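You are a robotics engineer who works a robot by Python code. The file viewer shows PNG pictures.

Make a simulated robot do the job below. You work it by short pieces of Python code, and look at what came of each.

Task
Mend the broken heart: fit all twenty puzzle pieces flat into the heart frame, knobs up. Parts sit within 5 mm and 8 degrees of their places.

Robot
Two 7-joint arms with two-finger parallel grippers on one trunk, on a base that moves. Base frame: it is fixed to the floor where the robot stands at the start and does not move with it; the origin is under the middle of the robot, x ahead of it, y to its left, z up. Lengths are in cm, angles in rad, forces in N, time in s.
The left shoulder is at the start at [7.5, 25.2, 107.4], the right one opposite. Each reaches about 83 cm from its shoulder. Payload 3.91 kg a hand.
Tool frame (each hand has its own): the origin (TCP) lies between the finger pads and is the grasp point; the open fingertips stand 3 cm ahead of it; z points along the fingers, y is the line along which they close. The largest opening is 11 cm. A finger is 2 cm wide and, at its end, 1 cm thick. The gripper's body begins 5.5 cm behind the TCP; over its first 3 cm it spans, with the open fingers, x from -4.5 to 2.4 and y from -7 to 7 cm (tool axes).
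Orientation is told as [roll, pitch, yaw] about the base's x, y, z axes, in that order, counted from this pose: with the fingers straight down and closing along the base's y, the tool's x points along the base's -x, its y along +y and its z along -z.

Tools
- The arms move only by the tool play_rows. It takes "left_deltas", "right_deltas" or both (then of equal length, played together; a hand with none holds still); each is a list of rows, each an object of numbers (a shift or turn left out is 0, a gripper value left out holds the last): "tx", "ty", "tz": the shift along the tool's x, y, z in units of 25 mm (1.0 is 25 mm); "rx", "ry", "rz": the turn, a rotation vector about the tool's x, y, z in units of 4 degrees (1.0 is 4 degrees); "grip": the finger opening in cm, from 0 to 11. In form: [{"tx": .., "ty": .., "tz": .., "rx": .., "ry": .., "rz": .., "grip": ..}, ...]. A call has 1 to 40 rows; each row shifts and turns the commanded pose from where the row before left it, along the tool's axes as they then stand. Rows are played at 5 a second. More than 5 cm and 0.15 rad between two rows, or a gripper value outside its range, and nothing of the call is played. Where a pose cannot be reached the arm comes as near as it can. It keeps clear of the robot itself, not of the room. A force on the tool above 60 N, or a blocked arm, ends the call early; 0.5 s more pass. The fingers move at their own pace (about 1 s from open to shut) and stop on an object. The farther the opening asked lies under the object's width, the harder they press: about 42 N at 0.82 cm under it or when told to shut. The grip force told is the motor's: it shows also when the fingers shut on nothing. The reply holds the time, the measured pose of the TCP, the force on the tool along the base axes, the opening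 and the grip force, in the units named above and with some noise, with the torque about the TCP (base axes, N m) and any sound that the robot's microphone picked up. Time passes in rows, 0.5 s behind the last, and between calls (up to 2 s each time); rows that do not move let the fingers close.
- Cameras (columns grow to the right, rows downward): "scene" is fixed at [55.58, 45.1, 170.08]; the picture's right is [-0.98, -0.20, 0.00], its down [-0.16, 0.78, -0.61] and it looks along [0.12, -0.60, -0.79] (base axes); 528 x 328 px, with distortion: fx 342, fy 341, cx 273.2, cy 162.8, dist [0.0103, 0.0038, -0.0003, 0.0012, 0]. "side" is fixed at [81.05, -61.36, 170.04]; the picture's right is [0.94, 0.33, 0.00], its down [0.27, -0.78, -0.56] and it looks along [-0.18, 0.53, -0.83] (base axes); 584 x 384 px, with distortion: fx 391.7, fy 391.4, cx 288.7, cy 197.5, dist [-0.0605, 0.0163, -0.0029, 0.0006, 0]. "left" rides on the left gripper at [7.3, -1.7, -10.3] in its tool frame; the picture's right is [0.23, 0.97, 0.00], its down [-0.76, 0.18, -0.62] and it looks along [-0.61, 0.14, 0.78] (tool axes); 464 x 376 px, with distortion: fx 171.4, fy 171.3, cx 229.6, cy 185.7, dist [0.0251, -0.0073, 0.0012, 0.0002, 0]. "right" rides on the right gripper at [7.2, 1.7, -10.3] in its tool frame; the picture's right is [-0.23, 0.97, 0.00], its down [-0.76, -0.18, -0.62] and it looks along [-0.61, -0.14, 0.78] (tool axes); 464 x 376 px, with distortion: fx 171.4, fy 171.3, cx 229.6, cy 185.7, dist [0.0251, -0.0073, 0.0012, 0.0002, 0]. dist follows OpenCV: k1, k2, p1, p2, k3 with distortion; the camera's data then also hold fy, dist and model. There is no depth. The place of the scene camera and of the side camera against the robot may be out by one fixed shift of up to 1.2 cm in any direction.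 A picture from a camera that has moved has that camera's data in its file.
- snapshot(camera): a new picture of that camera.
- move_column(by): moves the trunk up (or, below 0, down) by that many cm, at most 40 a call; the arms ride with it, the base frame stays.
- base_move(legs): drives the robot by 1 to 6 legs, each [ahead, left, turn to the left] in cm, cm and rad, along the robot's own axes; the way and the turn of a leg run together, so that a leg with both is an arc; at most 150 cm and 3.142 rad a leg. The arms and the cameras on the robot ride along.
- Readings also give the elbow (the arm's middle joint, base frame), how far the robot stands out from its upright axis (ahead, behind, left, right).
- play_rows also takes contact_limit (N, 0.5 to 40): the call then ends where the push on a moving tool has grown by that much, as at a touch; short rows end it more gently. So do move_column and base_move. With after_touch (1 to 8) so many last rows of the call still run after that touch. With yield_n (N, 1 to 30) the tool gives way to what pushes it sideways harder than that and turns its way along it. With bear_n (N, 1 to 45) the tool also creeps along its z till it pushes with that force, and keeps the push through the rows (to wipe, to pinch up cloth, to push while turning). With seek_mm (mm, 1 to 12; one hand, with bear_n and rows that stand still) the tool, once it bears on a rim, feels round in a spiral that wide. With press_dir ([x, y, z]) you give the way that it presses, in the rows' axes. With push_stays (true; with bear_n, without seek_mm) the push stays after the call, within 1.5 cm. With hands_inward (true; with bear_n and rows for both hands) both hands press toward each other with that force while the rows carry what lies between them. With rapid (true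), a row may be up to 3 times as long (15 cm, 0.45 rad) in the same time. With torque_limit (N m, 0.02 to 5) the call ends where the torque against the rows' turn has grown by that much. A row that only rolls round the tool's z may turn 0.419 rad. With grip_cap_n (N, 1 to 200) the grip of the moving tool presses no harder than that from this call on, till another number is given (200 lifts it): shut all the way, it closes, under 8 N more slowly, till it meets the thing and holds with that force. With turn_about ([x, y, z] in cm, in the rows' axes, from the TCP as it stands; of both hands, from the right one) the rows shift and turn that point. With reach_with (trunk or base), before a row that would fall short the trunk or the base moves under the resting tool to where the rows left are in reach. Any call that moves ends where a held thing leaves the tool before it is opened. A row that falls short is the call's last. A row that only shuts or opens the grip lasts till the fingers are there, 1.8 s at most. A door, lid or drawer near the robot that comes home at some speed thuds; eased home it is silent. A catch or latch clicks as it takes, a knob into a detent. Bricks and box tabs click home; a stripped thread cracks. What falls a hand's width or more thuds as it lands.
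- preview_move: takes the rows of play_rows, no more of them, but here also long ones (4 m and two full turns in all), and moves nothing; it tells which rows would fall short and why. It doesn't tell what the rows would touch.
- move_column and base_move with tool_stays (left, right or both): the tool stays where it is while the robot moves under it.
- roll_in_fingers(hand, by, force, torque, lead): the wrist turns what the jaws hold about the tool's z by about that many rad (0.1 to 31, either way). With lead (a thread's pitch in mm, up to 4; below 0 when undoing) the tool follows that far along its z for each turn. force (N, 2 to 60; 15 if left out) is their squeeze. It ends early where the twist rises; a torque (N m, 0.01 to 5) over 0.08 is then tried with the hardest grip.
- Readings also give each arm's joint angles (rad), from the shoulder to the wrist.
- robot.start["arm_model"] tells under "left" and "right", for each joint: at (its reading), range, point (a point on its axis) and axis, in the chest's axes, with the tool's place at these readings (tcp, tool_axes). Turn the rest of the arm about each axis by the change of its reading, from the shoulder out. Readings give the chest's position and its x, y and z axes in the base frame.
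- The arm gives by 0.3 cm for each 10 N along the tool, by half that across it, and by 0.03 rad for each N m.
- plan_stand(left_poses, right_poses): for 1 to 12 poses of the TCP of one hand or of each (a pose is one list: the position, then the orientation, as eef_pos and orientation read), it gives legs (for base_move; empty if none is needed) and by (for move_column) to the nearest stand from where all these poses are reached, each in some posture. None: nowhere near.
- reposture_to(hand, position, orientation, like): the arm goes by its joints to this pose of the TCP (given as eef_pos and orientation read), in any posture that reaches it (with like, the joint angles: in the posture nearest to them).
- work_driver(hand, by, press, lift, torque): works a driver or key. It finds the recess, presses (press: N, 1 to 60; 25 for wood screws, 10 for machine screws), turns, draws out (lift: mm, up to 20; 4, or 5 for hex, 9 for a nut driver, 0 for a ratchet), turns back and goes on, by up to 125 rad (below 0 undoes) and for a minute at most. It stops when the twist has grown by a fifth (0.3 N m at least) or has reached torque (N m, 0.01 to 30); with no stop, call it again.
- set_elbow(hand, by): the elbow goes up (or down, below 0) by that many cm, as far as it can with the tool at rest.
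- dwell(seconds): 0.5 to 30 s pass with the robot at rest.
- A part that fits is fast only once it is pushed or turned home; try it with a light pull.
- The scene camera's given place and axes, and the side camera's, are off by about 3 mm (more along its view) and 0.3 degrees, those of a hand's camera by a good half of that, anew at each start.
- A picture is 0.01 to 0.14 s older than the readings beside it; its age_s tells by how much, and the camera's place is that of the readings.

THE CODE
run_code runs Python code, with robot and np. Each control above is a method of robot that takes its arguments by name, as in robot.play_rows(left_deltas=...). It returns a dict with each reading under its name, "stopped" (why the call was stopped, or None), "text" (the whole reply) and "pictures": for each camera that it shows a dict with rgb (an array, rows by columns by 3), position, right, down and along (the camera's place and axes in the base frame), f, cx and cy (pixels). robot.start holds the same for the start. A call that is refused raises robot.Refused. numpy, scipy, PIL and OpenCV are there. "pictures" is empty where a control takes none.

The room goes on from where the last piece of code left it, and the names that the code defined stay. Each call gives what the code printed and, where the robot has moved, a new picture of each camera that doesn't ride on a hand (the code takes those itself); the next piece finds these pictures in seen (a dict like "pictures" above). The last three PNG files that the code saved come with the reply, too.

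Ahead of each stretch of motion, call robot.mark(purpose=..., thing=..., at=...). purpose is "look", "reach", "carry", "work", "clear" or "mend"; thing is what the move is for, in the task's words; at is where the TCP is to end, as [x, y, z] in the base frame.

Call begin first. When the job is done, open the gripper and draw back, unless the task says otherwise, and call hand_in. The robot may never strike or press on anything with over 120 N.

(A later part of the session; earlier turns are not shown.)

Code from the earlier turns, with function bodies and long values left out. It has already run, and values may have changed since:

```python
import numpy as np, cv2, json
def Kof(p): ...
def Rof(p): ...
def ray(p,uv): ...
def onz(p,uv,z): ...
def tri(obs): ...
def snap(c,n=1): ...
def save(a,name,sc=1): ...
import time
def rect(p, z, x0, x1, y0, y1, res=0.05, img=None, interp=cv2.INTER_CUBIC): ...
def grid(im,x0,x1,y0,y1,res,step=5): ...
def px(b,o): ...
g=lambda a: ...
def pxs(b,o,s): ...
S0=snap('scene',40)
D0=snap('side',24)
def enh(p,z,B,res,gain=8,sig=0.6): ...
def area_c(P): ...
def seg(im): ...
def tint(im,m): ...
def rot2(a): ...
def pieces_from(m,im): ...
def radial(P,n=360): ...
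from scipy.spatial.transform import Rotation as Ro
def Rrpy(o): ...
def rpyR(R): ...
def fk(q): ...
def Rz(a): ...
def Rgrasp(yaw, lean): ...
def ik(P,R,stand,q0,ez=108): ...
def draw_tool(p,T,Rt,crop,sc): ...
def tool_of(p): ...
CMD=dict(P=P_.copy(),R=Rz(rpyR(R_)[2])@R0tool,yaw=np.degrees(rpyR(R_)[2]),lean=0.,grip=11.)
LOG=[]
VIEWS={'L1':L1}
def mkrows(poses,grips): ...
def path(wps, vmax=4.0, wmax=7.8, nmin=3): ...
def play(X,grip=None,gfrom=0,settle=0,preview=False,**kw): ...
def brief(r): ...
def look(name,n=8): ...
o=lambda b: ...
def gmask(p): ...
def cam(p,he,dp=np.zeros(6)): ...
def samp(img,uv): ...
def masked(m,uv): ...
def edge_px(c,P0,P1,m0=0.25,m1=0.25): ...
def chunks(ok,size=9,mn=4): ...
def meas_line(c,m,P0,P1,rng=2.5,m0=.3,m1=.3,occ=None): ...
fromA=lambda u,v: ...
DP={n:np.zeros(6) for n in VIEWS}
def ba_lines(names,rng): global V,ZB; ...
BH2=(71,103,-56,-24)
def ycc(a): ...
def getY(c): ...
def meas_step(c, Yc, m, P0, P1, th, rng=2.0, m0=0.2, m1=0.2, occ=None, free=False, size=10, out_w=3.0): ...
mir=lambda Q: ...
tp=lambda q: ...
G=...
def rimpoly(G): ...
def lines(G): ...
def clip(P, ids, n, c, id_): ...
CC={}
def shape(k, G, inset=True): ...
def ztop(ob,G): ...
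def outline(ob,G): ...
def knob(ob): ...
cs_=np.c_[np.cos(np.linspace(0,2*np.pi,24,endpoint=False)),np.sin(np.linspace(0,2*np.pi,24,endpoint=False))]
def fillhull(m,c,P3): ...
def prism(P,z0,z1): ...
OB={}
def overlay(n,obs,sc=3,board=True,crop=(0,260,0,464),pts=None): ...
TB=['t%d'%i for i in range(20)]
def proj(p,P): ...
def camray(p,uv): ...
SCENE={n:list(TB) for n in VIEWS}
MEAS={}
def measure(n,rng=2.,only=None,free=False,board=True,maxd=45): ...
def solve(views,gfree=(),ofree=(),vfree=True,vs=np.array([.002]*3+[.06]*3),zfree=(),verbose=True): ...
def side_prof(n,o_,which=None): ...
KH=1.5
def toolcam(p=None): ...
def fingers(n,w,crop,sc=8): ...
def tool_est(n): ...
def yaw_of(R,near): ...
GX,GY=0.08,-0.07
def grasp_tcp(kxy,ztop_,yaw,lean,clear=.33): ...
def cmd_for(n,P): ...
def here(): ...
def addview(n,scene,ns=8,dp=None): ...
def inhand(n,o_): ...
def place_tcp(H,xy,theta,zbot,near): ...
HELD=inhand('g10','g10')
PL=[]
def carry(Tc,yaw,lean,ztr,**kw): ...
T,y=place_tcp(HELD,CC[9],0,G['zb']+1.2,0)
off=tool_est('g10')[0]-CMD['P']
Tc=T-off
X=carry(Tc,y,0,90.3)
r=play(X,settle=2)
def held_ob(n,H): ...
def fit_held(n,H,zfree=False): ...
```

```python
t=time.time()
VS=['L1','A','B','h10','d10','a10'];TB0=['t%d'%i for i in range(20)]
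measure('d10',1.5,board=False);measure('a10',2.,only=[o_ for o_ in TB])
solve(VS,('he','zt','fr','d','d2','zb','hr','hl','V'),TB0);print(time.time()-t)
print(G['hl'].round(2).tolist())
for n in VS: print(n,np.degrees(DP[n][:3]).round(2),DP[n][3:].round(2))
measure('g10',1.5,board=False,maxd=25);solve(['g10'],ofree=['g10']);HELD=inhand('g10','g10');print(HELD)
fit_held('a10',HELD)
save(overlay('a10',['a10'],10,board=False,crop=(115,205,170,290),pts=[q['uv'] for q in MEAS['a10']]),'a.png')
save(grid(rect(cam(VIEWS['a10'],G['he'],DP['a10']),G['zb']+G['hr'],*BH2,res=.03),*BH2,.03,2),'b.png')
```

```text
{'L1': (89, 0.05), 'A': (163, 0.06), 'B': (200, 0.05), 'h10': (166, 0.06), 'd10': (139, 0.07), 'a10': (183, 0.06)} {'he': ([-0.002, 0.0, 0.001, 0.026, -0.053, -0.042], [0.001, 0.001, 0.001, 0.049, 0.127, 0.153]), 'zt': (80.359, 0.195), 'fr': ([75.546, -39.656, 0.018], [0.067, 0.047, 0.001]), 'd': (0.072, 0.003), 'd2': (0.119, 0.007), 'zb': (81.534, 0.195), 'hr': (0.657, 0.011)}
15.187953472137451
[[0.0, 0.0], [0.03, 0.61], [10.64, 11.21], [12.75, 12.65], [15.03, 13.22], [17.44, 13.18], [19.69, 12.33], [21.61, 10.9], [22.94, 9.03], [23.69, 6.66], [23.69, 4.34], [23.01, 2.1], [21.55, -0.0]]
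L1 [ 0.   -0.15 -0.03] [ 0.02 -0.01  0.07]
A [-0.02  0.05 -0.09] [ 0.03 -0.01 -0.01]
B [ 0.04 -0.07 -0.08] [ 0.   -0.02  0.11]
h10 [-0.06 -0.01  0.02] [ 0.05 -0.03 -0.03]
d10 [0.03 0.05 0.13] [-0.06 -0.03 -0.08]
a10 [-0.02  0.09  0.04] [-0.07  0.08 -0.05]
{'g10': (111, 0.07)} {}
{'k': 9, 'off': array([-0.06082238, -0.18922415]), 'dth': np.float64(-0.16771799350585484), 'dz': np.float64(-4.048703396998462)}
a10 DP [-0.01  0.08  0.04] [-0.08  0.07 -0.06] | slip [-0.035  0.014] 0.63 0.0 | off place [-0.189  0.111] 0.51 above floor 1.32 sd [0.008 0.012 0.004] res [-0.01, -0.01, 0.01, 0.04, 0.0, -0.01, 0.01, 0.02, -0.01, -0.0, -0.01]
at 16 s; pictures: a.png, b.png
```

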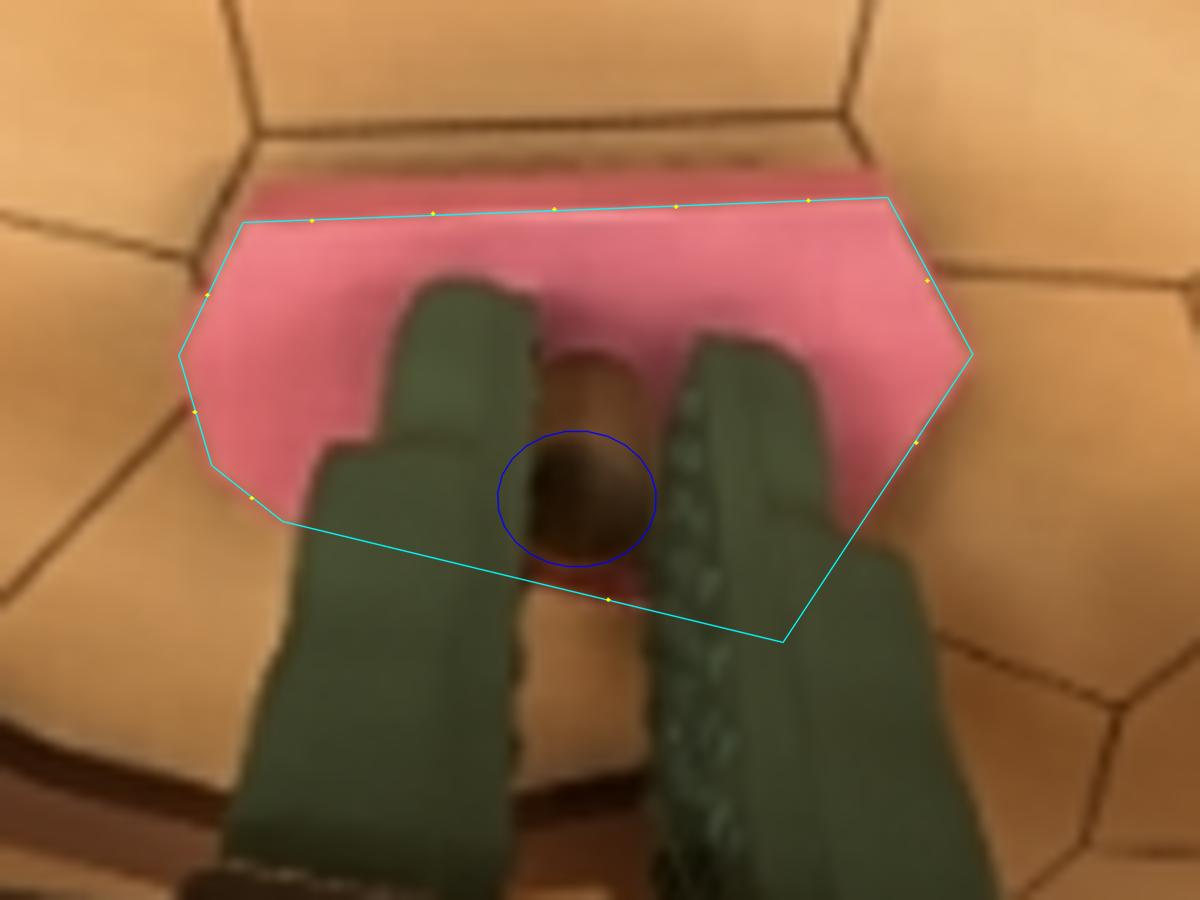

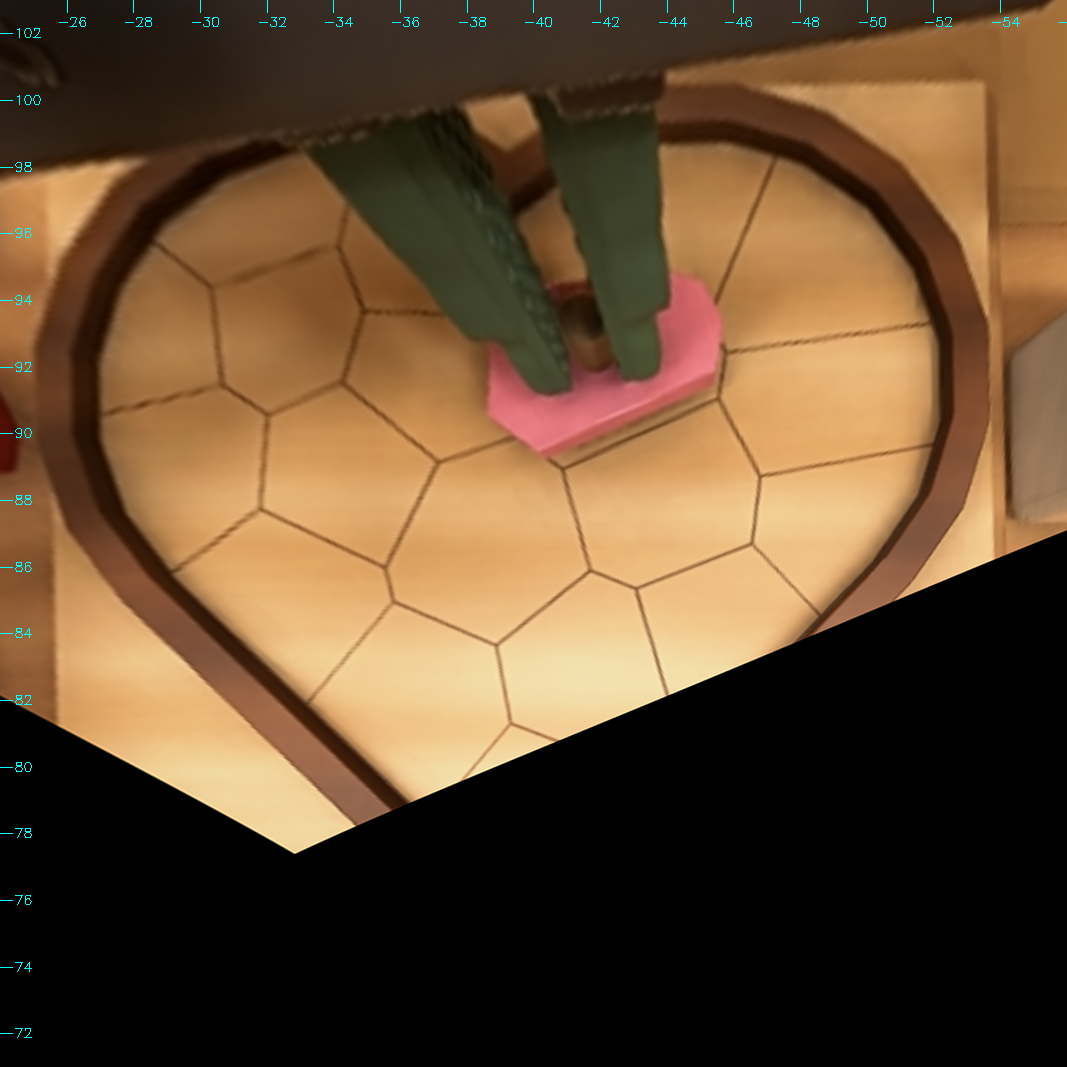

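```python
def corr_target(n,zab,xy=None,theta=0.):
    # commanded pose that brings the held piece of view n to its place, zab above the floor
    ob=OB[n];H=inhand(n,n);Pe,Re=tool_est(n);c=VIEWS[n]['cmd'];ye=yaw_of(Re,c['yaw'])
    T,y=place_tcp(H,CC[ob['k']] if xy is None else xy,theta,G['zb']+zab,ye)
    return np.r_[c['P']+T-Pe,c['yaw']+y-ye,c['lean']]
def lower(x1,frac=(.6,1,1),**kw):
    x0=here()[0];n=len(frac);X=[]
    for i,f in enumerate(frac):
        x=x0+(x1-x0)*f;x[2]=x0[2]+(x1[2]-x0[2])*(i+1)/n;X.append(x)
    return np.array(X)
X=lower(corr_target('a10',.25));print(X.round(2))
r=play(X,settle=2,contact_limit=4);brief(r)
addview('b10',[]);HELD=inhand('a10','a10');fit_held('b10',HELD)
save(overlay('b10',['b10'],10,board=False,crop=(115,205,170,290),pts=[q['uv'] for q in MEAS['b10']]),'a.png')
```

```text
[[ 91.91 -42.1   86.5    9.17   0.  ]
 [ 91.98 -42.14  86.14   8.97   0.  ]
 [ 91.98 -42.14  85.78   8.97   0.  ]]
t 17.1 stop None pos [92.04, -42.18, 85.7] ori [0.001, -0.003, 0.156] F [0.1, -0.3, -0.2] M [0.02, 0.0, -0.01] w 1.16 22.4 q [2.101, 0.414, -1.599, 1.265, 1.559, -1.529, 1.349] el [77.78, -14.86, 106.27]
b10 tool [ 92.02 -42.2   85.81] err [ 0.039 -0.059  0.026] rot err deg [0.13 0.01 0.1 ]
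b10 DP [-0.   -0.05 -0.03] [ 0.05  0.01 -0.02] | slip [ 0.01  -0.006] -0.34 0.0 | off place [ 0.068 -0.068] -0.29 above floor 0.21 sd [0.008 0.012 0.005] res [-0.02, -0.07, 0.01, 0.03, -0.0, -0.0, 0.01, 0.01, -0.01, -0.01, 0.0]
at 17 s; pictures: scene, side, a.png
```

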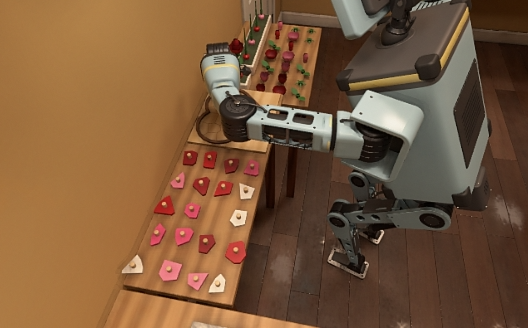

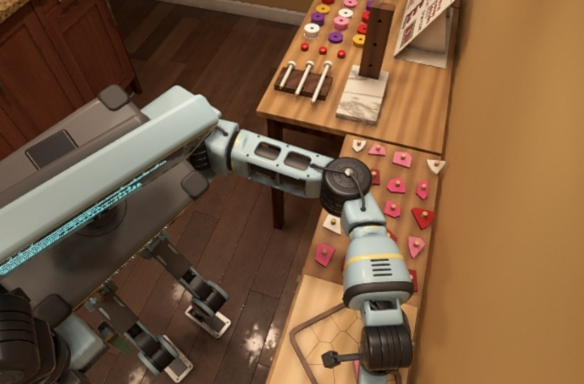

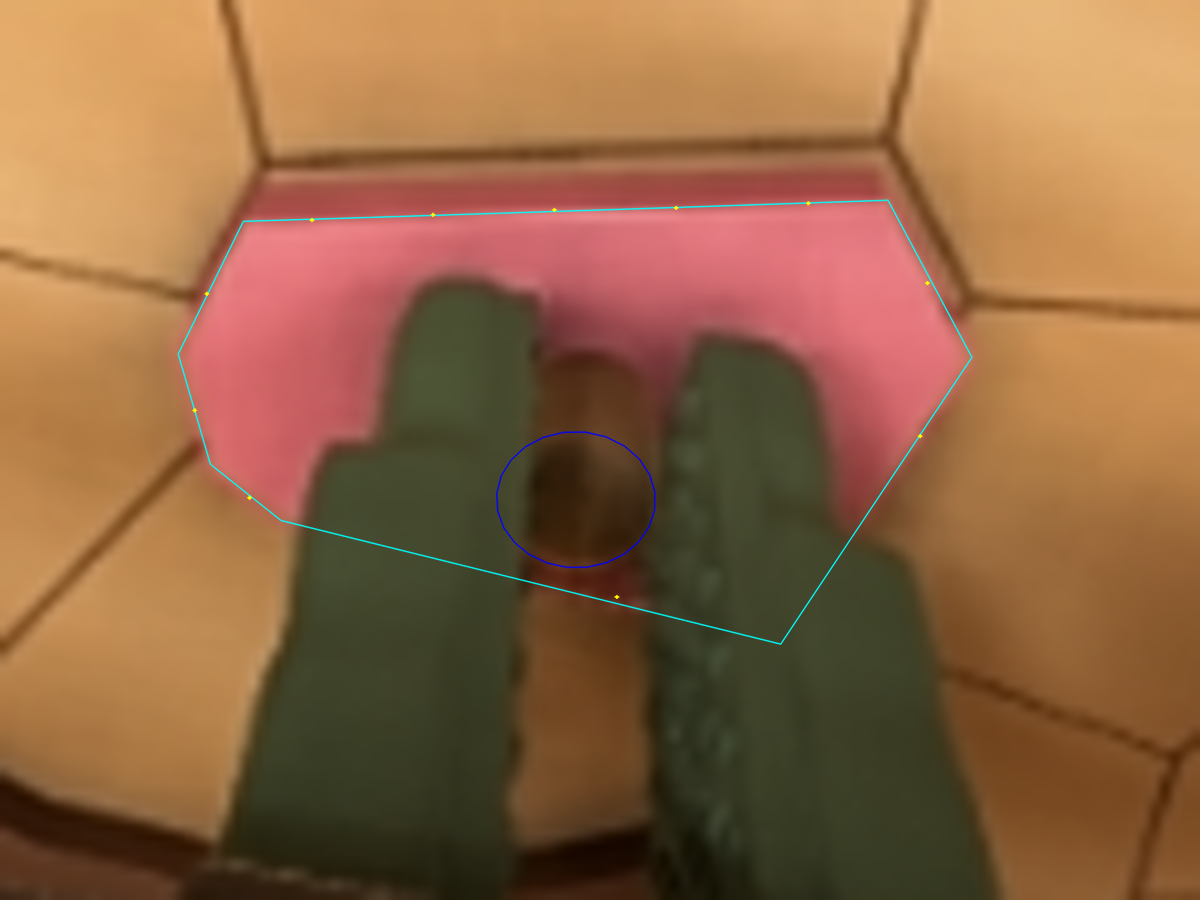

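```python
X=lower(corr_target('b10',-.03),(1,1));print(X.round(2))
r=play(X,settle=2,contact_limit=5);brief(r)
addview('c10',[]);HELD=inhand('b10','b10');fit_held('c10',HELD)
save(overlay('c10',['c10'],10,board=False,crop=(115,205,170,290),pts=[q['uv'] for q in MEAS['c10']]),'a.png')
```

```text
[[ 91.92 -42.07  85.66   9.25   0.  ]
 [ 91.92 -42.07  85.54   9.25   0.  ]]
t 18.1 stop None pos [92.0, -42.2, 85.66] ori [0.001, -0.003, 0.156] F [-0.3, 0.5, 0.8] M [0.02, -0.01, 0.02] w 1.16 22.1 q [2.1, 0.415, -1.599, 1.271, 1.557, -1.527, 1.351] el [78.05, -14.86, 106.0]
c10 tool [ 91.96 -42.13  85.69] err [ 0.046 -0.061  0.152] rot err deg [ 0.06 -0.15 -0.19]
c10 DP [ 0.03  0.09 -0.04] [ 0.02  0.01 -0.  ] | slip [-0.001  0.001] 0.07 0.0 | off place [-0.041  0.005] -0.23 above floor 0.10 sd [0.011 0.013 0.007] res [-0.02, -0.1, 0.01, -0.01, -0.0, -0.01, 0.02, 0.0, -0.01, -0.02, 0.0]
at 18 s; pictures: scene, side, a.png
```

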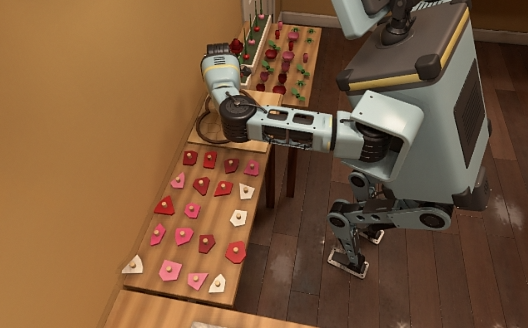

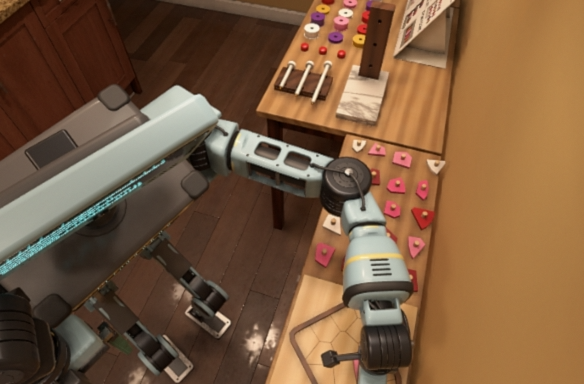

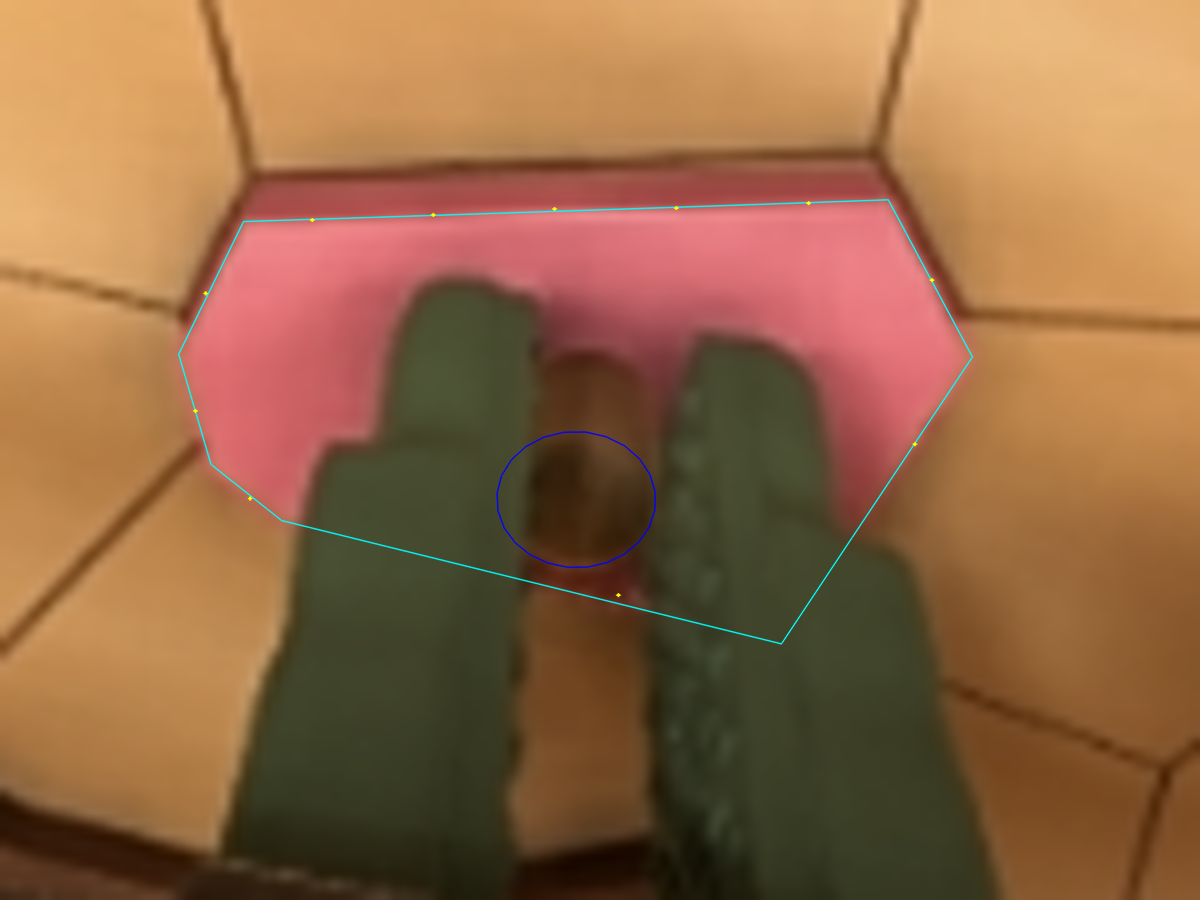

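```python
robot.mark(purpose='clear',thing='long pink puzzle piece',at=[92.0,-42.1,90.3])
r=play(here(),grip=2.6);brief(r)
def fit_placed(n,name,k,pose,others=True):
    OB[name]=dict(k=k,pose=np.array(pose,float),z='b')
    if name not in PL: PL.append(name)
    SCENE[n]=TB+PL
    for rng in (2.,1.2):
        measure(n,rng,only=PL,maxd=25);solve([n],ofree=[name],verbose=False)
    ob=OB[name];e=[q['e'] for q in MEAS[n] if q['o']==name]
    print(n,'DP',np.degrees(DP[n][:3]).round(2),DP[n][3:].round(2),'tool-cmd',(tool_est(n)[0]-VIEWS[n]['cmd']['P']).round(3),'| off place',(ob['pose'][:2]-CC[k]).round(3),np.degrees(ob['pose'][2]).round(2),'sd',ob['sd'].round(3),'res',np.round(e,2).tolist())
addview('r10',[]);fit_placed('r10','f10',9,OB['c10']['pose'])
save(overlay('r10',['f10'],10,board=False,crop=(115,205,170,290),pts=[q['uv'] for q in MEAS['r10']]),'a.png')
for n in ('h10','d10','g10','a10','b10','c10','r10'): print(n,(tool_est(n)[0]-VIEWS[n]['cmd']['P']).round(3),np.degrees(Ro.from_matrix(tool_est(n)[1]@VIEWS[n]['cmd']['R'].T).as_rotvec()).round(2))
```

```text
t 18.7 stop None pos [92.02, -42.16, 85.59] ori [0.001, -0.003, 0.156] F [0.0, 0.5, 0.7] M [0.03, 0.01, 0.03] w 2.55 0.1 q [2.098, 0.417, -1.599, 1.272, 1.555, -1.527, 1.353] el [78.04, -15.09, 106.09]
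r10 tool [ 92.03 -42.11  85.59] err [ 0.115 -0.037  0.053] rot err deg [ 0.04 -0.08 -0.21]
r10 DP [ 0.09  0.05 -0.02] [-0.04 -0.02 -0.04] tool-cmd [ 0.067 -0.047  0.009] | off place [-0.004  0.025] -0.56 sd [0.014 0.024 0.006] res [0.0, 0.09, 0.01, 0.01, 0.03, -0.0, 0.01, -0.01, -0.06]
h10 [ 0.254 -0.199  0.011] [ 0.05 -0.11 -0.26]
d10 [ 0.219 -0.182 -0.083] [ 0.06 -0.1   0.23]
g10 [ 0.199 -0.102 -0.076] [ 0.07 -0.16  0.21]
a10 [0.039 0.01  0.053] [ 0.17 -0.03  0.01]
b10 [ 0.096 -0.052  0.013] [ 0.13 -0.04  0.07]
c10 [ 0.057 -0.048  0.141] [ 0.09 -0.07 -0.23]
r10 [ 0.067 -0.047  0.009] [ 0.13 -0.03 -0.22]
at 19 s; pictures: scene, side, a.png
```

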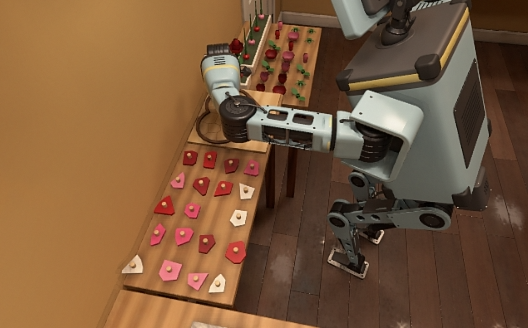

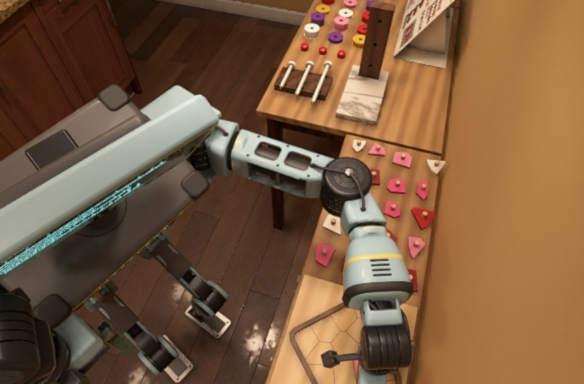

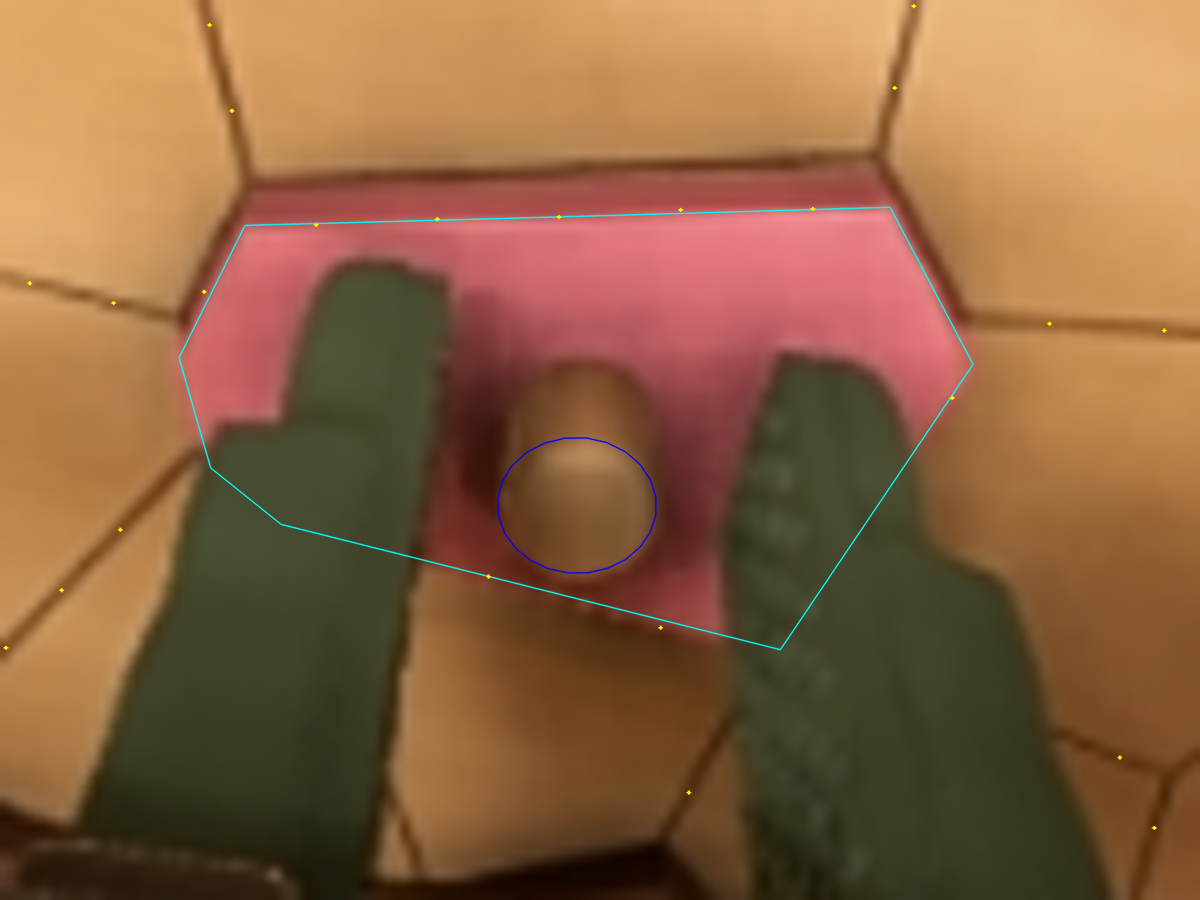

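```python
cA=cam(VIEWS['A'],G['he'],DP['A']);S0c=dict(S0,position=S0['position']+[.6,.3,0])
print('rose base',tri([(cA,pxs([240,527],[0,0],3)),(S0c,pxs([297,378],[180,0],5))]))
print('rose head',tri([(cA,pxs([30,745],[0,0],3)),(S0c,pxs([280,235],[180,0],5))]))
ROSE=np.array([92.8,-62.5,95.5])
def box(xs,ys,zs): return [[x,y,z] for x in xs for y in ys for z in zs]
HP=np.array(box((-2.7,2.7),(-7,7),(-5.5,-11.5))+box((-4.6,),(-4.5,4.5),(-5.5,-11.5))+box((6,11),(-4.2,.3),(-9.5,-14))+[[4.7*a,4.7*b,-13] for a,b in cs_[::2]]+[[6.5*a,6.5*b,-19] for a,b in cs_[::2]]+box((-1,1),(-3,3),(3,0)),float)
def clearance(T,yaw,lean):
    Q=T+HP@Rgrasp(yaw,lean).T
    return (102.6-.018*Q[:,1]-Q[:,0]).min(),np.hypot(Q[:,0]-ROSE[0],Q[:,1]-ROSE[1])[Q[:,2]<103].min()-4
ST=(28.7,-35.55,-.341)
plan={14:(0,0),18:(-12,11),2:(-153,12),12:(-11,15),8:(11,18),9:(112,0),19:(-45,0),1:(-180+ -0,0),0:(-5,15),4:(-15,17),11:(15,0),13:(-45,0),15:(70,0),3:(-100,0),7:(70,0),5:(-70,0),17:(65,0),6:(60,0)}
plan[1]=(-170,0)
for i,(y,l) in plan.items():
    ob=OB['t%d'%i];turn=-np.degrees(ob['pose'][2]);y2=y+turn
    if i==1: y2=y+180
    T1=grasp_tcp(knob(ob),G['zt']+.8,y,l);T2=grasp_tcp(CC[ob['k']],G['zb']+.8,y2,l)
    q1,e1,_=ik(T1,Rgrasp(y,l),ST,np.array([2.1,1.2,-1.6,1.6,1.6,-1.5,np.clip(np.radians(y+30),-2.8,2.8)]),106)
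    q2,e2,_=ik(T2,Rgrasp(y2,l),ST,np.array([2.1,.5,-1.6,1.4,1.6,-1.5,np.clip(np.radians(y2+70),-2.8,2.8)]),106)
    print(i,ob['k'],'yaw %d -> %d lean %d'%(y,y2,l),'clear pick',np.round(clearance(T1,y,l),1),'place',np.round(clearance(T2,y2,l),1),'j4,6,7',q1[[3,5,6]].round(2),q2[[3,5,6]].round(2),round(e1,2),round(e2,2))
for y,l in((0,20),(0,23)):
    T1=grasp_tcp(np.array([98.95,19.95]),G['zt']+.8,y,l);print(clearance(T1,y,l))
print(clearance(grasp_tcp(CC[7],G['zb']+.8,0,14),0,14))
```

```text
rose base (array([ 93.88529679, -66.27072068,  78.43739808]), [np.float64(0.03660070436349045), np.float64(0.036600704363470724)])
rose head (array([ 93.64850429, -64.42107846,  93.17993378]), [np.float64(0.2229834747045554), np.float64(0.222983474704556)])
14 5 yaw 0 -> -17 lean 0 clear pick [13.3 61.8] place [ 4.8 14.2] j4,6,7 [ 1.76 -1.49  0.36] [ 1.4  -1.53  0.88] 0.0 0.0
18 6 yaw -12 -> 8 lean 11 clear pick [16.4 72.4] place [4.  9.6] j4,6,7 [ 1.61 -1.3  -0.18] [ 1.28 -1.48  1.35] 0.0 0.0
2 4 yaw -153 -> 2 lean 12 clear pick [ 7.  34.7] place [ 3.9 14.9] j4,6,7 [ 1.87 -1.5  -1.66] [ 1.41 -1.45  1.24] 0.0 0.0
12 2 yaw -11 -> 11 lean 15 clear pick [ 2.8 61.7] place [ 2.9 19.1] j4,6,7 [ 1.38 -1.21  0.03] [ 1.51 -1.46  1.37] 0.0 0.0
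8 8 yaw 11 -> -14 lean 18 clear pick [ 1.5 51.5] place [4.9 3.3] j4,6,7 [ 1.56 -1.24  0.77] [ 1.25 -1.35  1.07] 0.0 0.0
9 3 yaw 112 -> -50 lean 0 clear pick [ 5.  49.1] place [ 2.4 20. ] j4,6,7 [ 1.65 -1.49  2.5 ] [ 1.42 -1.53  0.21] 0.0 0.0
19 1 yaw -45 -> 41 lean 0 clear pick [19.4 74.1] place [ 3.2 20.6] j4,6,7 [ 1.7  -1.49 -0.72] [ 1.5  -1.53  1.78] 0.0 0.0
1 10 yaw -170 -> 10 lean 0 clear pick [ 1.5 32.7] place [5.6 2.6] j4,6,7 [ 1.71 -1.49 -1.97] [ 1.03 -1.53  1.35] 0.0 0.0
0 11 yaw -5 -> 5 lean 15 clear pick [ 2.5 33.7] place [12.4  8.1] j4,6,7 [ 1.65 -1.31  0.88] [ 1.6  -1.53  1.62] 0.0 0.0
4 12 yaw -15 -> 21 lean 17 clear pick [ 1.8 43.6] place [12.3  3.3] j4,6,7 [ 1.64 -1.2   0.47] [ 1.4  -1.6   1.89] 0.0 0.0
11 19 yaw 15 -> -14 lean 0 clear pick [20.5 54.4] place [ 7.8 17.4] j4,6,7 [ 2.18 -1.5   0.98] [ 1.6  -1.53  1.  ] 0.0 0.0
13 18 yaw -45 -> 46 lean 0 clear pick [ 6.  60.8] place [ 7.1 20.2] j4,6,7 [ 1.5  -1.49 -0.47] [ 1.68 -1.53  2.  ] 0.0 0.0
15 20 yaw 70 -> -68 lean 0 clear pick [21.3 60.4] place [ 8.9 16. ] j4,6,7 [ 2.04 -1.5   1.59] [ 1.59 -1.53  0.15] 0.0 0.0
3 17 yaw -100 -> 44 lean 0 clear pick [19.5 37.4] place [11.3 19.4] j4,6,7 [ 2.29 -1.5  -0.41] [ 1.8  -1.53  2.13] 0.0 0.0
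7 13 yaw 70 -> -82 lean 0 clear pick [19.5 41.4] place [12.1  9.3] j4,6,7 [ 2.28 -1.49  2.26] [ 1.51 -1.53  0.02] 0.0 0.0
5 14 yaw -70 -> 32 lean 0 clear pick [ 5.1 44.5] place [14.2 12.1] j4,6,7 [ 1.72 -1.49 -0.44] [ 1.69 -1.53  2.06] 0.0 0.0
17 16 yaw 65 -> -64 lean 0 clear pick [ 5.3 66.2] place [13.9 19.7] j4,6,7 [ 1.19 -1.48  1.12] [ 1.84 -1.53  0.37] 0.0 0.0
6 15 yaw 60 -> -72 lean 0 clear pick [12.4 40. ] place [17.4 17.3] j4,6,7 [ 2.02 -1.5   1.96] [ 1.87 -1.53  0.37] 0.0 0.0
(np.float64(1.5673697417894061), np.float64(71.52574474023953))
(np.float64(2.056501872495204), np.float64(71.52224606792753))
(np.float64(3.4111890869430255), np.float64(6.920527788590322))
at 19 s; pictures: none, as the robot has not moved
```

```python
ROSE=np.array([93.6,-65,94.]);plan[1]=(-115,0);plan[8]=(10,20);plan[16]=(0,22);plan[4]=(-14,18)
GX,GY=.03,-.17
OFFP=np.array([.2,-.13,-.06]);OFFH=np.array([.07,-.045,.02]);ZTR=90.2
def reach_path(Tc,yaw,lean,ztr=None):
    P0=CMD['P'];d=Tc[:2]-P0[:2];u=d/np.linalg.norm(d);y0=CMD['yaw'];dy=yaw-y0;l0=CMD['lean'];ztr=ztr or 89.5
    w=[(P0[0],P0[1],P0[2]+2.0,y0,l0),(*(P0[:2]+2.5*u),ztr,y0+.05*dy,l0),(*(Tc[:2]-2.5*u),ztr-.5,yaw-.04*dy,lean),(Tc[0],Tc[1],Tc[2]+2.2,yaw,lean),(*Tc,yaw,lean)]
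    X=path(w)
    z=X[:,2];j=len(X)-1
    # a gentler last stretch onto the knob
    k=max(i for i in range(len(X)) if z[i]>Tc[2]+2.0)
    tail=[np.r_[Tc[:2],Tc[2]+h,yaw,lean] for h in ((2.0,.9,.25,0) if z[k]>Tc[2]+2.9 else (1.0,.3,0))]
    return np.r_[X[:k+1],tail]
def check_path(X):
    c=np.array([clearance(x[:3],x[3],x[4]) for x in X]);return c.min(0).round(1)
NAME={0:'dark red six-sided',1:'long red',2:'dark red notch',3:'pink five-sided',4:'light pink pointed',5:'dark red wedge',6:'red tip',7:'white four-sided',8:'large red fan',9:'small pink six-sided',10:'long pink',11:'white pentagon',12:'narrow pink',13:'pink rim',14:'dark red pentagon',15:'large red seven-sided',16:'white fan',17:'large light pink',18:'light pink notch',19:'small white'}
def do_reach(i,o_=None,yl=None):
    o_=o_ or 't%d'%i;y,l=yl or plan[i];T=grasp_tcp(knob(OB[o_]),G['zt']+G['th'],y,l);X=reach_path(T-OFFP,y,l)
    cl=check_path(X);pv=play(X,preview=True)['text'];print('reach',i,'rows',len(X),'clear',cl,pv)
    assert cl.min()>1.2 and 'every row is in reach' in pv
    robot.mark(purpose='reach',thing=NAME[i]+' puzzle piece',at=[float(v) for v in T])
    r=play(X,grip=3.0,gfrom=2,settle=1);brief(r);assert r['stopped'] is None
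    n='d'+o_[1:];addview(n,TB+PL,6)
    for rng in (3,1.5): measure(n,rng,board=False,only=TB,maxd=28);solve([n],ofree=[o_],verbose=False)
    P,R=tool_est(n);kk=R.T@(np.r_[knob(OB[o_]),G['zt']+G['th']+KH*.6]-P)
    print(n,'obs',len(MEAS[n]),'DP',DP[n][3:].round(2),'tool-aim',(P-T).round(2),'knob in tool',kk.round(2))
    return kk,P-T
def do_grip(i,o_=None):
    global HELD,OFFP
    o_=o_ or 't%d'%i;r=play(here(),grip=0.0,grip_cap_n=25);print('grip',r['left_grip_width'],r['left_grasp_force'],r['left_contact_force'])
    assert .9<r['left_grip_width']<1.45
    n='g'+o_[1:];OB[n]=dict(k=OB[o_]['k'],pose=OB[o_]['pose'].copy(),z='t');TB.remove(o_);addview(n,TB+PL+[n])
    for rng in (2.5,1.3): measure(n,rng,board=False,only=TB+[n],maxd=28);solve([n],ofree=[n],verbose=False)
    HELD=inhand(n,n);off=tool_est(n)[0]-CMD['P'];OFFP=.5*OFFP+.5*off
    print(n,'obs',len(MEAS[n]),'DP',np.degrees(DP[n][:3]).round(2),DP[n][3:].round(2),'tool-cmd',off.round(2),'held',HELD['off'].round(2),np.degrees(HELD['dth']).round(1),round(HELD['dz'],2),'moved',(OB[n]['pose']-OB[o_]['pose']).round(3),'res',np.round([q['e'] for q in MEAS[n] if q['o']==n],2).tolist())
def zoom(n,obs,sc=8,crop=(100,215,150,310)): return overlay(n,obs,sc,board=False,crop=crop,pts=[q['uv'] for q in MEAS[n]])
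def do_carry(i,near=None,zab=1.5):
    k=HELD['k'];near=CMD['yaw']-np.degrees(OB['t%d'%i]['pose'][2]) if near is None else near
    T,y=place_tcp(HELD,CC[k],0,G['zb']+zab,near);X=carry(T-OFFH,y,CMD['lean'],ZTR)
    k_=len(X)-1;X=np.r_[X[:-1],[(X[-2]+3*X[-1])/4,X[-1]]]
    cl=check_path(X);pv=play(X,preview=True)['text'];print('carry',i,'rows',len(X),'yaw',round(y),'clear',cl,pv)
    assert cl.min()>1.2 and 'every row is in reach' in pv
    robot.mark(purpose='carry',thing=NAME[i]+' puzzle piece to its place in the heart frame',at=[float(v) for v in T-[0,0,zab]])
    r=play(X,settle=2);brief(r);assert r['stopped'] is None
    n='a%d'%i;addview(n,[]);fit_held(n,HELD);print('tool-cmd',(tool_est(n)[0]-CMD['P']).round(3))
kk,e=do_reach(14);save(zoom('d14',['t14']),'a.png')
assert abs(kk[0])<.4 and abs(kk[1]-GY)<.5 and abs(e[2])<.2
do_grip(14);save(zoom('g14',['g14']),'b.png')
do_carry(14);save(zoom('a14',['a14']+PL,6,(80,230,130,330)),'c.png')
```

```text
reach 14 rows 19 clear [ 5.  11.9] every row is in reach
t 22.8 stop None pos [82.78, 9.98, 84.42] ori [-0.002, -0.003, 0.0] F [0.5, 0.6, 0.1] M [0.03, 0.0, -0.02] w 2.97 0.0 q [2.023, 1.742, -1.574, 1.763, 1.569, -1.456, 0.36] el [53.16, 18.18, 106.8]
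d14 tool [82.68  9.99 84.58] err [ 0.296 -0.139  0.033] rot err deg [-0.14 -0.13  0.02]
d14 obs 79 DP [ 0.07  0.02 -0.11] tool-aim [ 0.19  0.02 -0.  ] knob in tool [ 0.17 -0.2   2.43]
grip 0.0 12.7 [0.2, -0.3, -0.1]
Traceback (most recent call last):
  File "code31", line 48, in <module>
    do_grip(14);save(zoom('g14',['g14']),'b.png')
    ~~~~~~~^^^^
  File "code31", line 31, in do_grip
    assert .9<r['left_grip_width']<1.45
           ^^^^^^^^^^^^^^^^^^^^^^^^^^^^
AssertionError
at 24 s; pictures: scene, side, a.png
```

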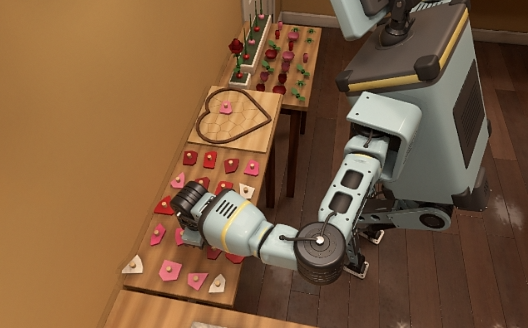

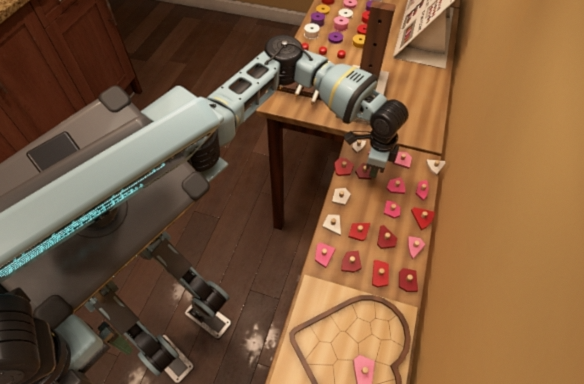

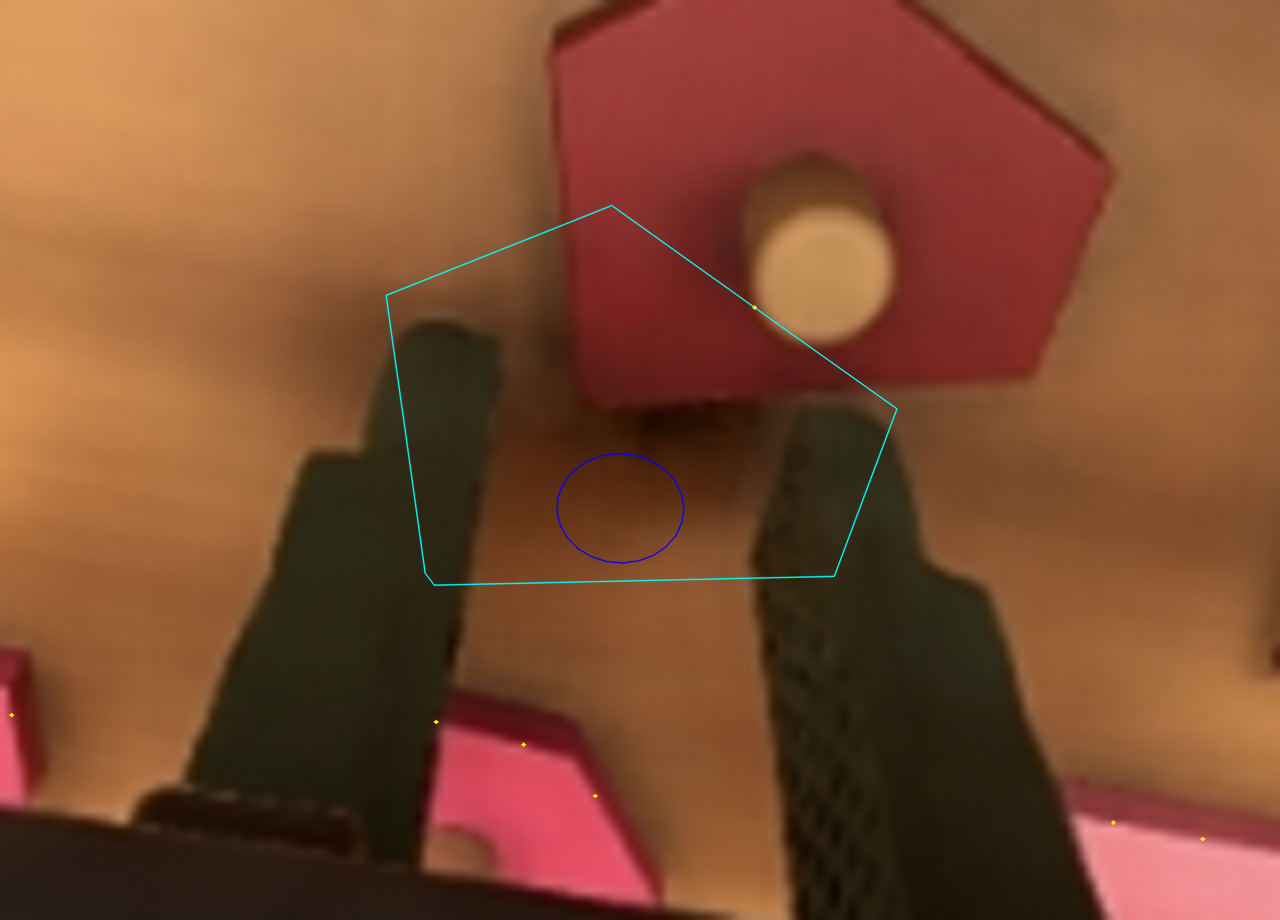

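```python
print(LOG[-2][1]['text']);print()
keep=dict(CMD);CMD.update(LOG[-3][0]);T=grasp_tcp(np.array([82.53,9.85]),G['zt']+G['th'],0,0);X=reach_path(T-OFFP,0,0);print(X.round(2));CMD.update(keep)
addview('m14',TB+PL,8);save(overlay('m14',TB,3,board=False),'a.png')
```

```text
time_s: 22.8
left_eef_pos: [82.78, 9.98, 84.42]
left_orientation: [-0.002, -0.003, 0.0]
left_contact_force: [0.5, 0.6, 0.1]
left_moment: [0.03, 0.0, -0.02]
left_grip_width: 2.97
left_grasp_force: 0.0
left_joint angles: [2.023, 1.742, -1.574, 1.763, 1.569, -1.456, 0.36]
left_elbow: [53.16, 18.18, 106.8]
right_eef_pos: [53.61, -62.5, 114.66]
right_orientation: [0.0, -0.001, -0.34]
right_contact_force: [-0.2, 1.2, 0.3]
right_moment: [0.01, 0.0, 0.0]
right_grip_width: 11.01
right_grasp_force: 0.0
right_joint angles: [0.223, 2.442, 1.093, 2.089, -0.609, 1.55, -1.998]
right_elbow: [30.98, -83.55, 131.87]
left joints allow a turn about the tool's z of: [3.316, -2.618]
trunk travel left (down, up): [-33.4, 18.1]
robot x, y, heading: [28.72, -35.59, -0.345]
stands out: [40.3, 31.1, 66.9, 52.1]
chest position: [34.63, -37.63, 107.63]
chest axes: [[0.7998, -0.2819, -0.5299], [0.3324, 0.9431, 0.0], [0.4998, -0.1761, 0.848]]

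[[ 91.92 -42.07  86.76   9.25   0.  ]
 [ 91.56 -40.12  89.43   8.89   0.  ]
 [ 90.86 -36.28  89.49   8.18   0.  ]
 [ 90.15 -32.43  89.48   7.48   0.  ]
 [ 89.45 -28.58  89.47   6.79   0.  ]
 [ 88.74 -24.73  89.45   6.1    0.  ]
 [ 88.04 -20.89  89.43   5.41   0.  ]
 [ 87.34 -17.04  89.4    4.72   0.  ]
 [ 86.63 -13.19  89.37   4.03   0.  ]
 [ 85.93  -9.34  89.34   3.34   0.  ]
 [ 85.22  -5.5   89.3    2.66   0.  ]
 [ 84.52  -1.65  89.25   1.98   0.  ]
 [ 83.82   2.2   89.18   1.3    0.  ]
 [ 83.11   6.04  89.08   0.64   0.  ]
 [ 82.47   9.57  87.94   0.09   0.  ]
 [ 82.36  10.15  86.55   0.     0.  ]
 [ 82.36  10.15  85.45   0.     0.  ]
 [ 82.36  10.15  84.8    0.     0.  ]
 [ 82.36  10.15  84.55   0.     0.  ]]
m14 tool [82.68  9.99 84.58] err [ 0.297 -0.137  0.034] rot err deg [-0.13 -0.13  0.02]
at 24 s; pictures: a.png
```

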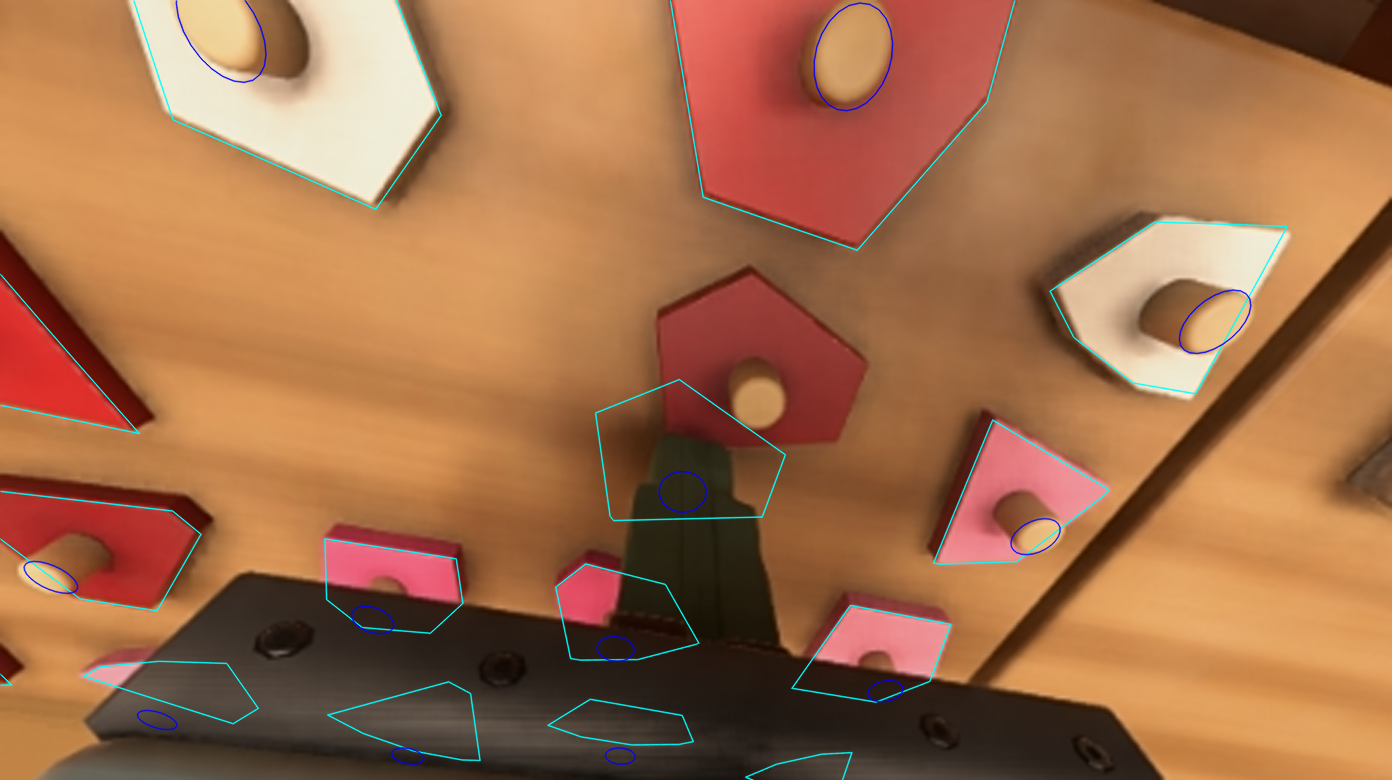

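```python
SCENE['m14']=TB+PL;o_='t14';rest=[q for q in TB if q!=o_]
c=cam(VIEWS['m14'],G['he'],DP['d14']);DP['m14']=DP['d14'].copy()
OB[o_]['pose'][:2]=onz(c,pxs([758,402],[0,0],3),G['zt']+G['th']+KH)[0][:2]
for rng in (3,2,1.3): measure('m14',rng,board=False,only=TB,maxd=28);solve(['m14'],ofree=[o_,'t19','t18'],verbose=False)
print(OB[o_],np.round([q['e'] for q in MEAS['m14'] if q['o']==o_],2))
OFFP=tool_est('m14')[0]-CMD['P'];print(OFFP)
T=grasp_tcp(knob(OB[o_]),G['zt']+G['th'],0,0);Tc=T-OFFP;P0=CMD['P'].copy()
robot.mark(purpose='mend',thing='dark red pentagon puzzle piece (shifted on the table)',at=[float(v) for v in T])
X=np.r_[[np.r_[P0[0],P0[1]+(Tc[1]-P0[1])*f,P0[2],0,0] for f in (.3,.7,1)],[np.r_[P0[0]+(Tc[0]-P0[0])*f,Tc[1],Tc[2],0,0] for f in (.1,.3,.55,.8,.95,1)]]
r=play(X,grip=3.2,settle=1,contact_limit=4);brief(r)
addview('d14',TB+PL,6)
for rng in (3,1.5): measure('d14',rng,board=False,only=TB,maxd=28);solve(['d14'],ofree=[o_],verbose=False)
P,R=tool_est('d14');print(R.T@(np.r_[knob(OB[o_]),82]-P),P-T,np.round([q['e'] for q in MEAS['d14'] if q['o']==o_],2))
save(zoom('d14',['t14']),'a.png')
S2=snap('scene',8);D2=snap('side',8)
save(np.r_[rect(D2,82.3,84,100,-50,-28,.03),rect(D0,82.3,84,100,-50,-28,.03)],'b.png')
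```

```text
{'k': 5, 'pose': array([79.83417105, 11.02839076,  0.34047082]), 'z': 't', 'sd': array([0.00729314, 0.0091638 , 0.00527091])} [ 0.03  0.02  0.01  0.01  0.02 -0.02 -0.01  0.   -0.01  0.01 -0.   -0.   -0.02 -0.03  0.05]
[ 0.39515773 -0.11961534 -0.06452745]
t 26.6 stop None pos [79.82, 11.26, 84.56] ori [-0.002, -0.003, 0.0] F [0.0, 0.2, 0.1] M [0.01, 0.0, -0.03] w 3.2 0.0 q [2.0, 1.84, -1.569, 1.84, 1.573, -1.438, 0.339] el [50.03, 18.71, 107.51]
d14 tool [79.66 11.29 84.49] err [ 0.194 -0.028 -0.06 ] rot err deg [-0.22 -0.24 -0.01]
[-0.06751086 -0.29794385  2.47861479] [-0.1134866   0.11464418 -0.01191765] [ 0.04  0.03  0.02 -0.01  0.   -0.    0.    0.01  0.  ]
at 27 s; pictures: scene, side, a.png, b.png
```

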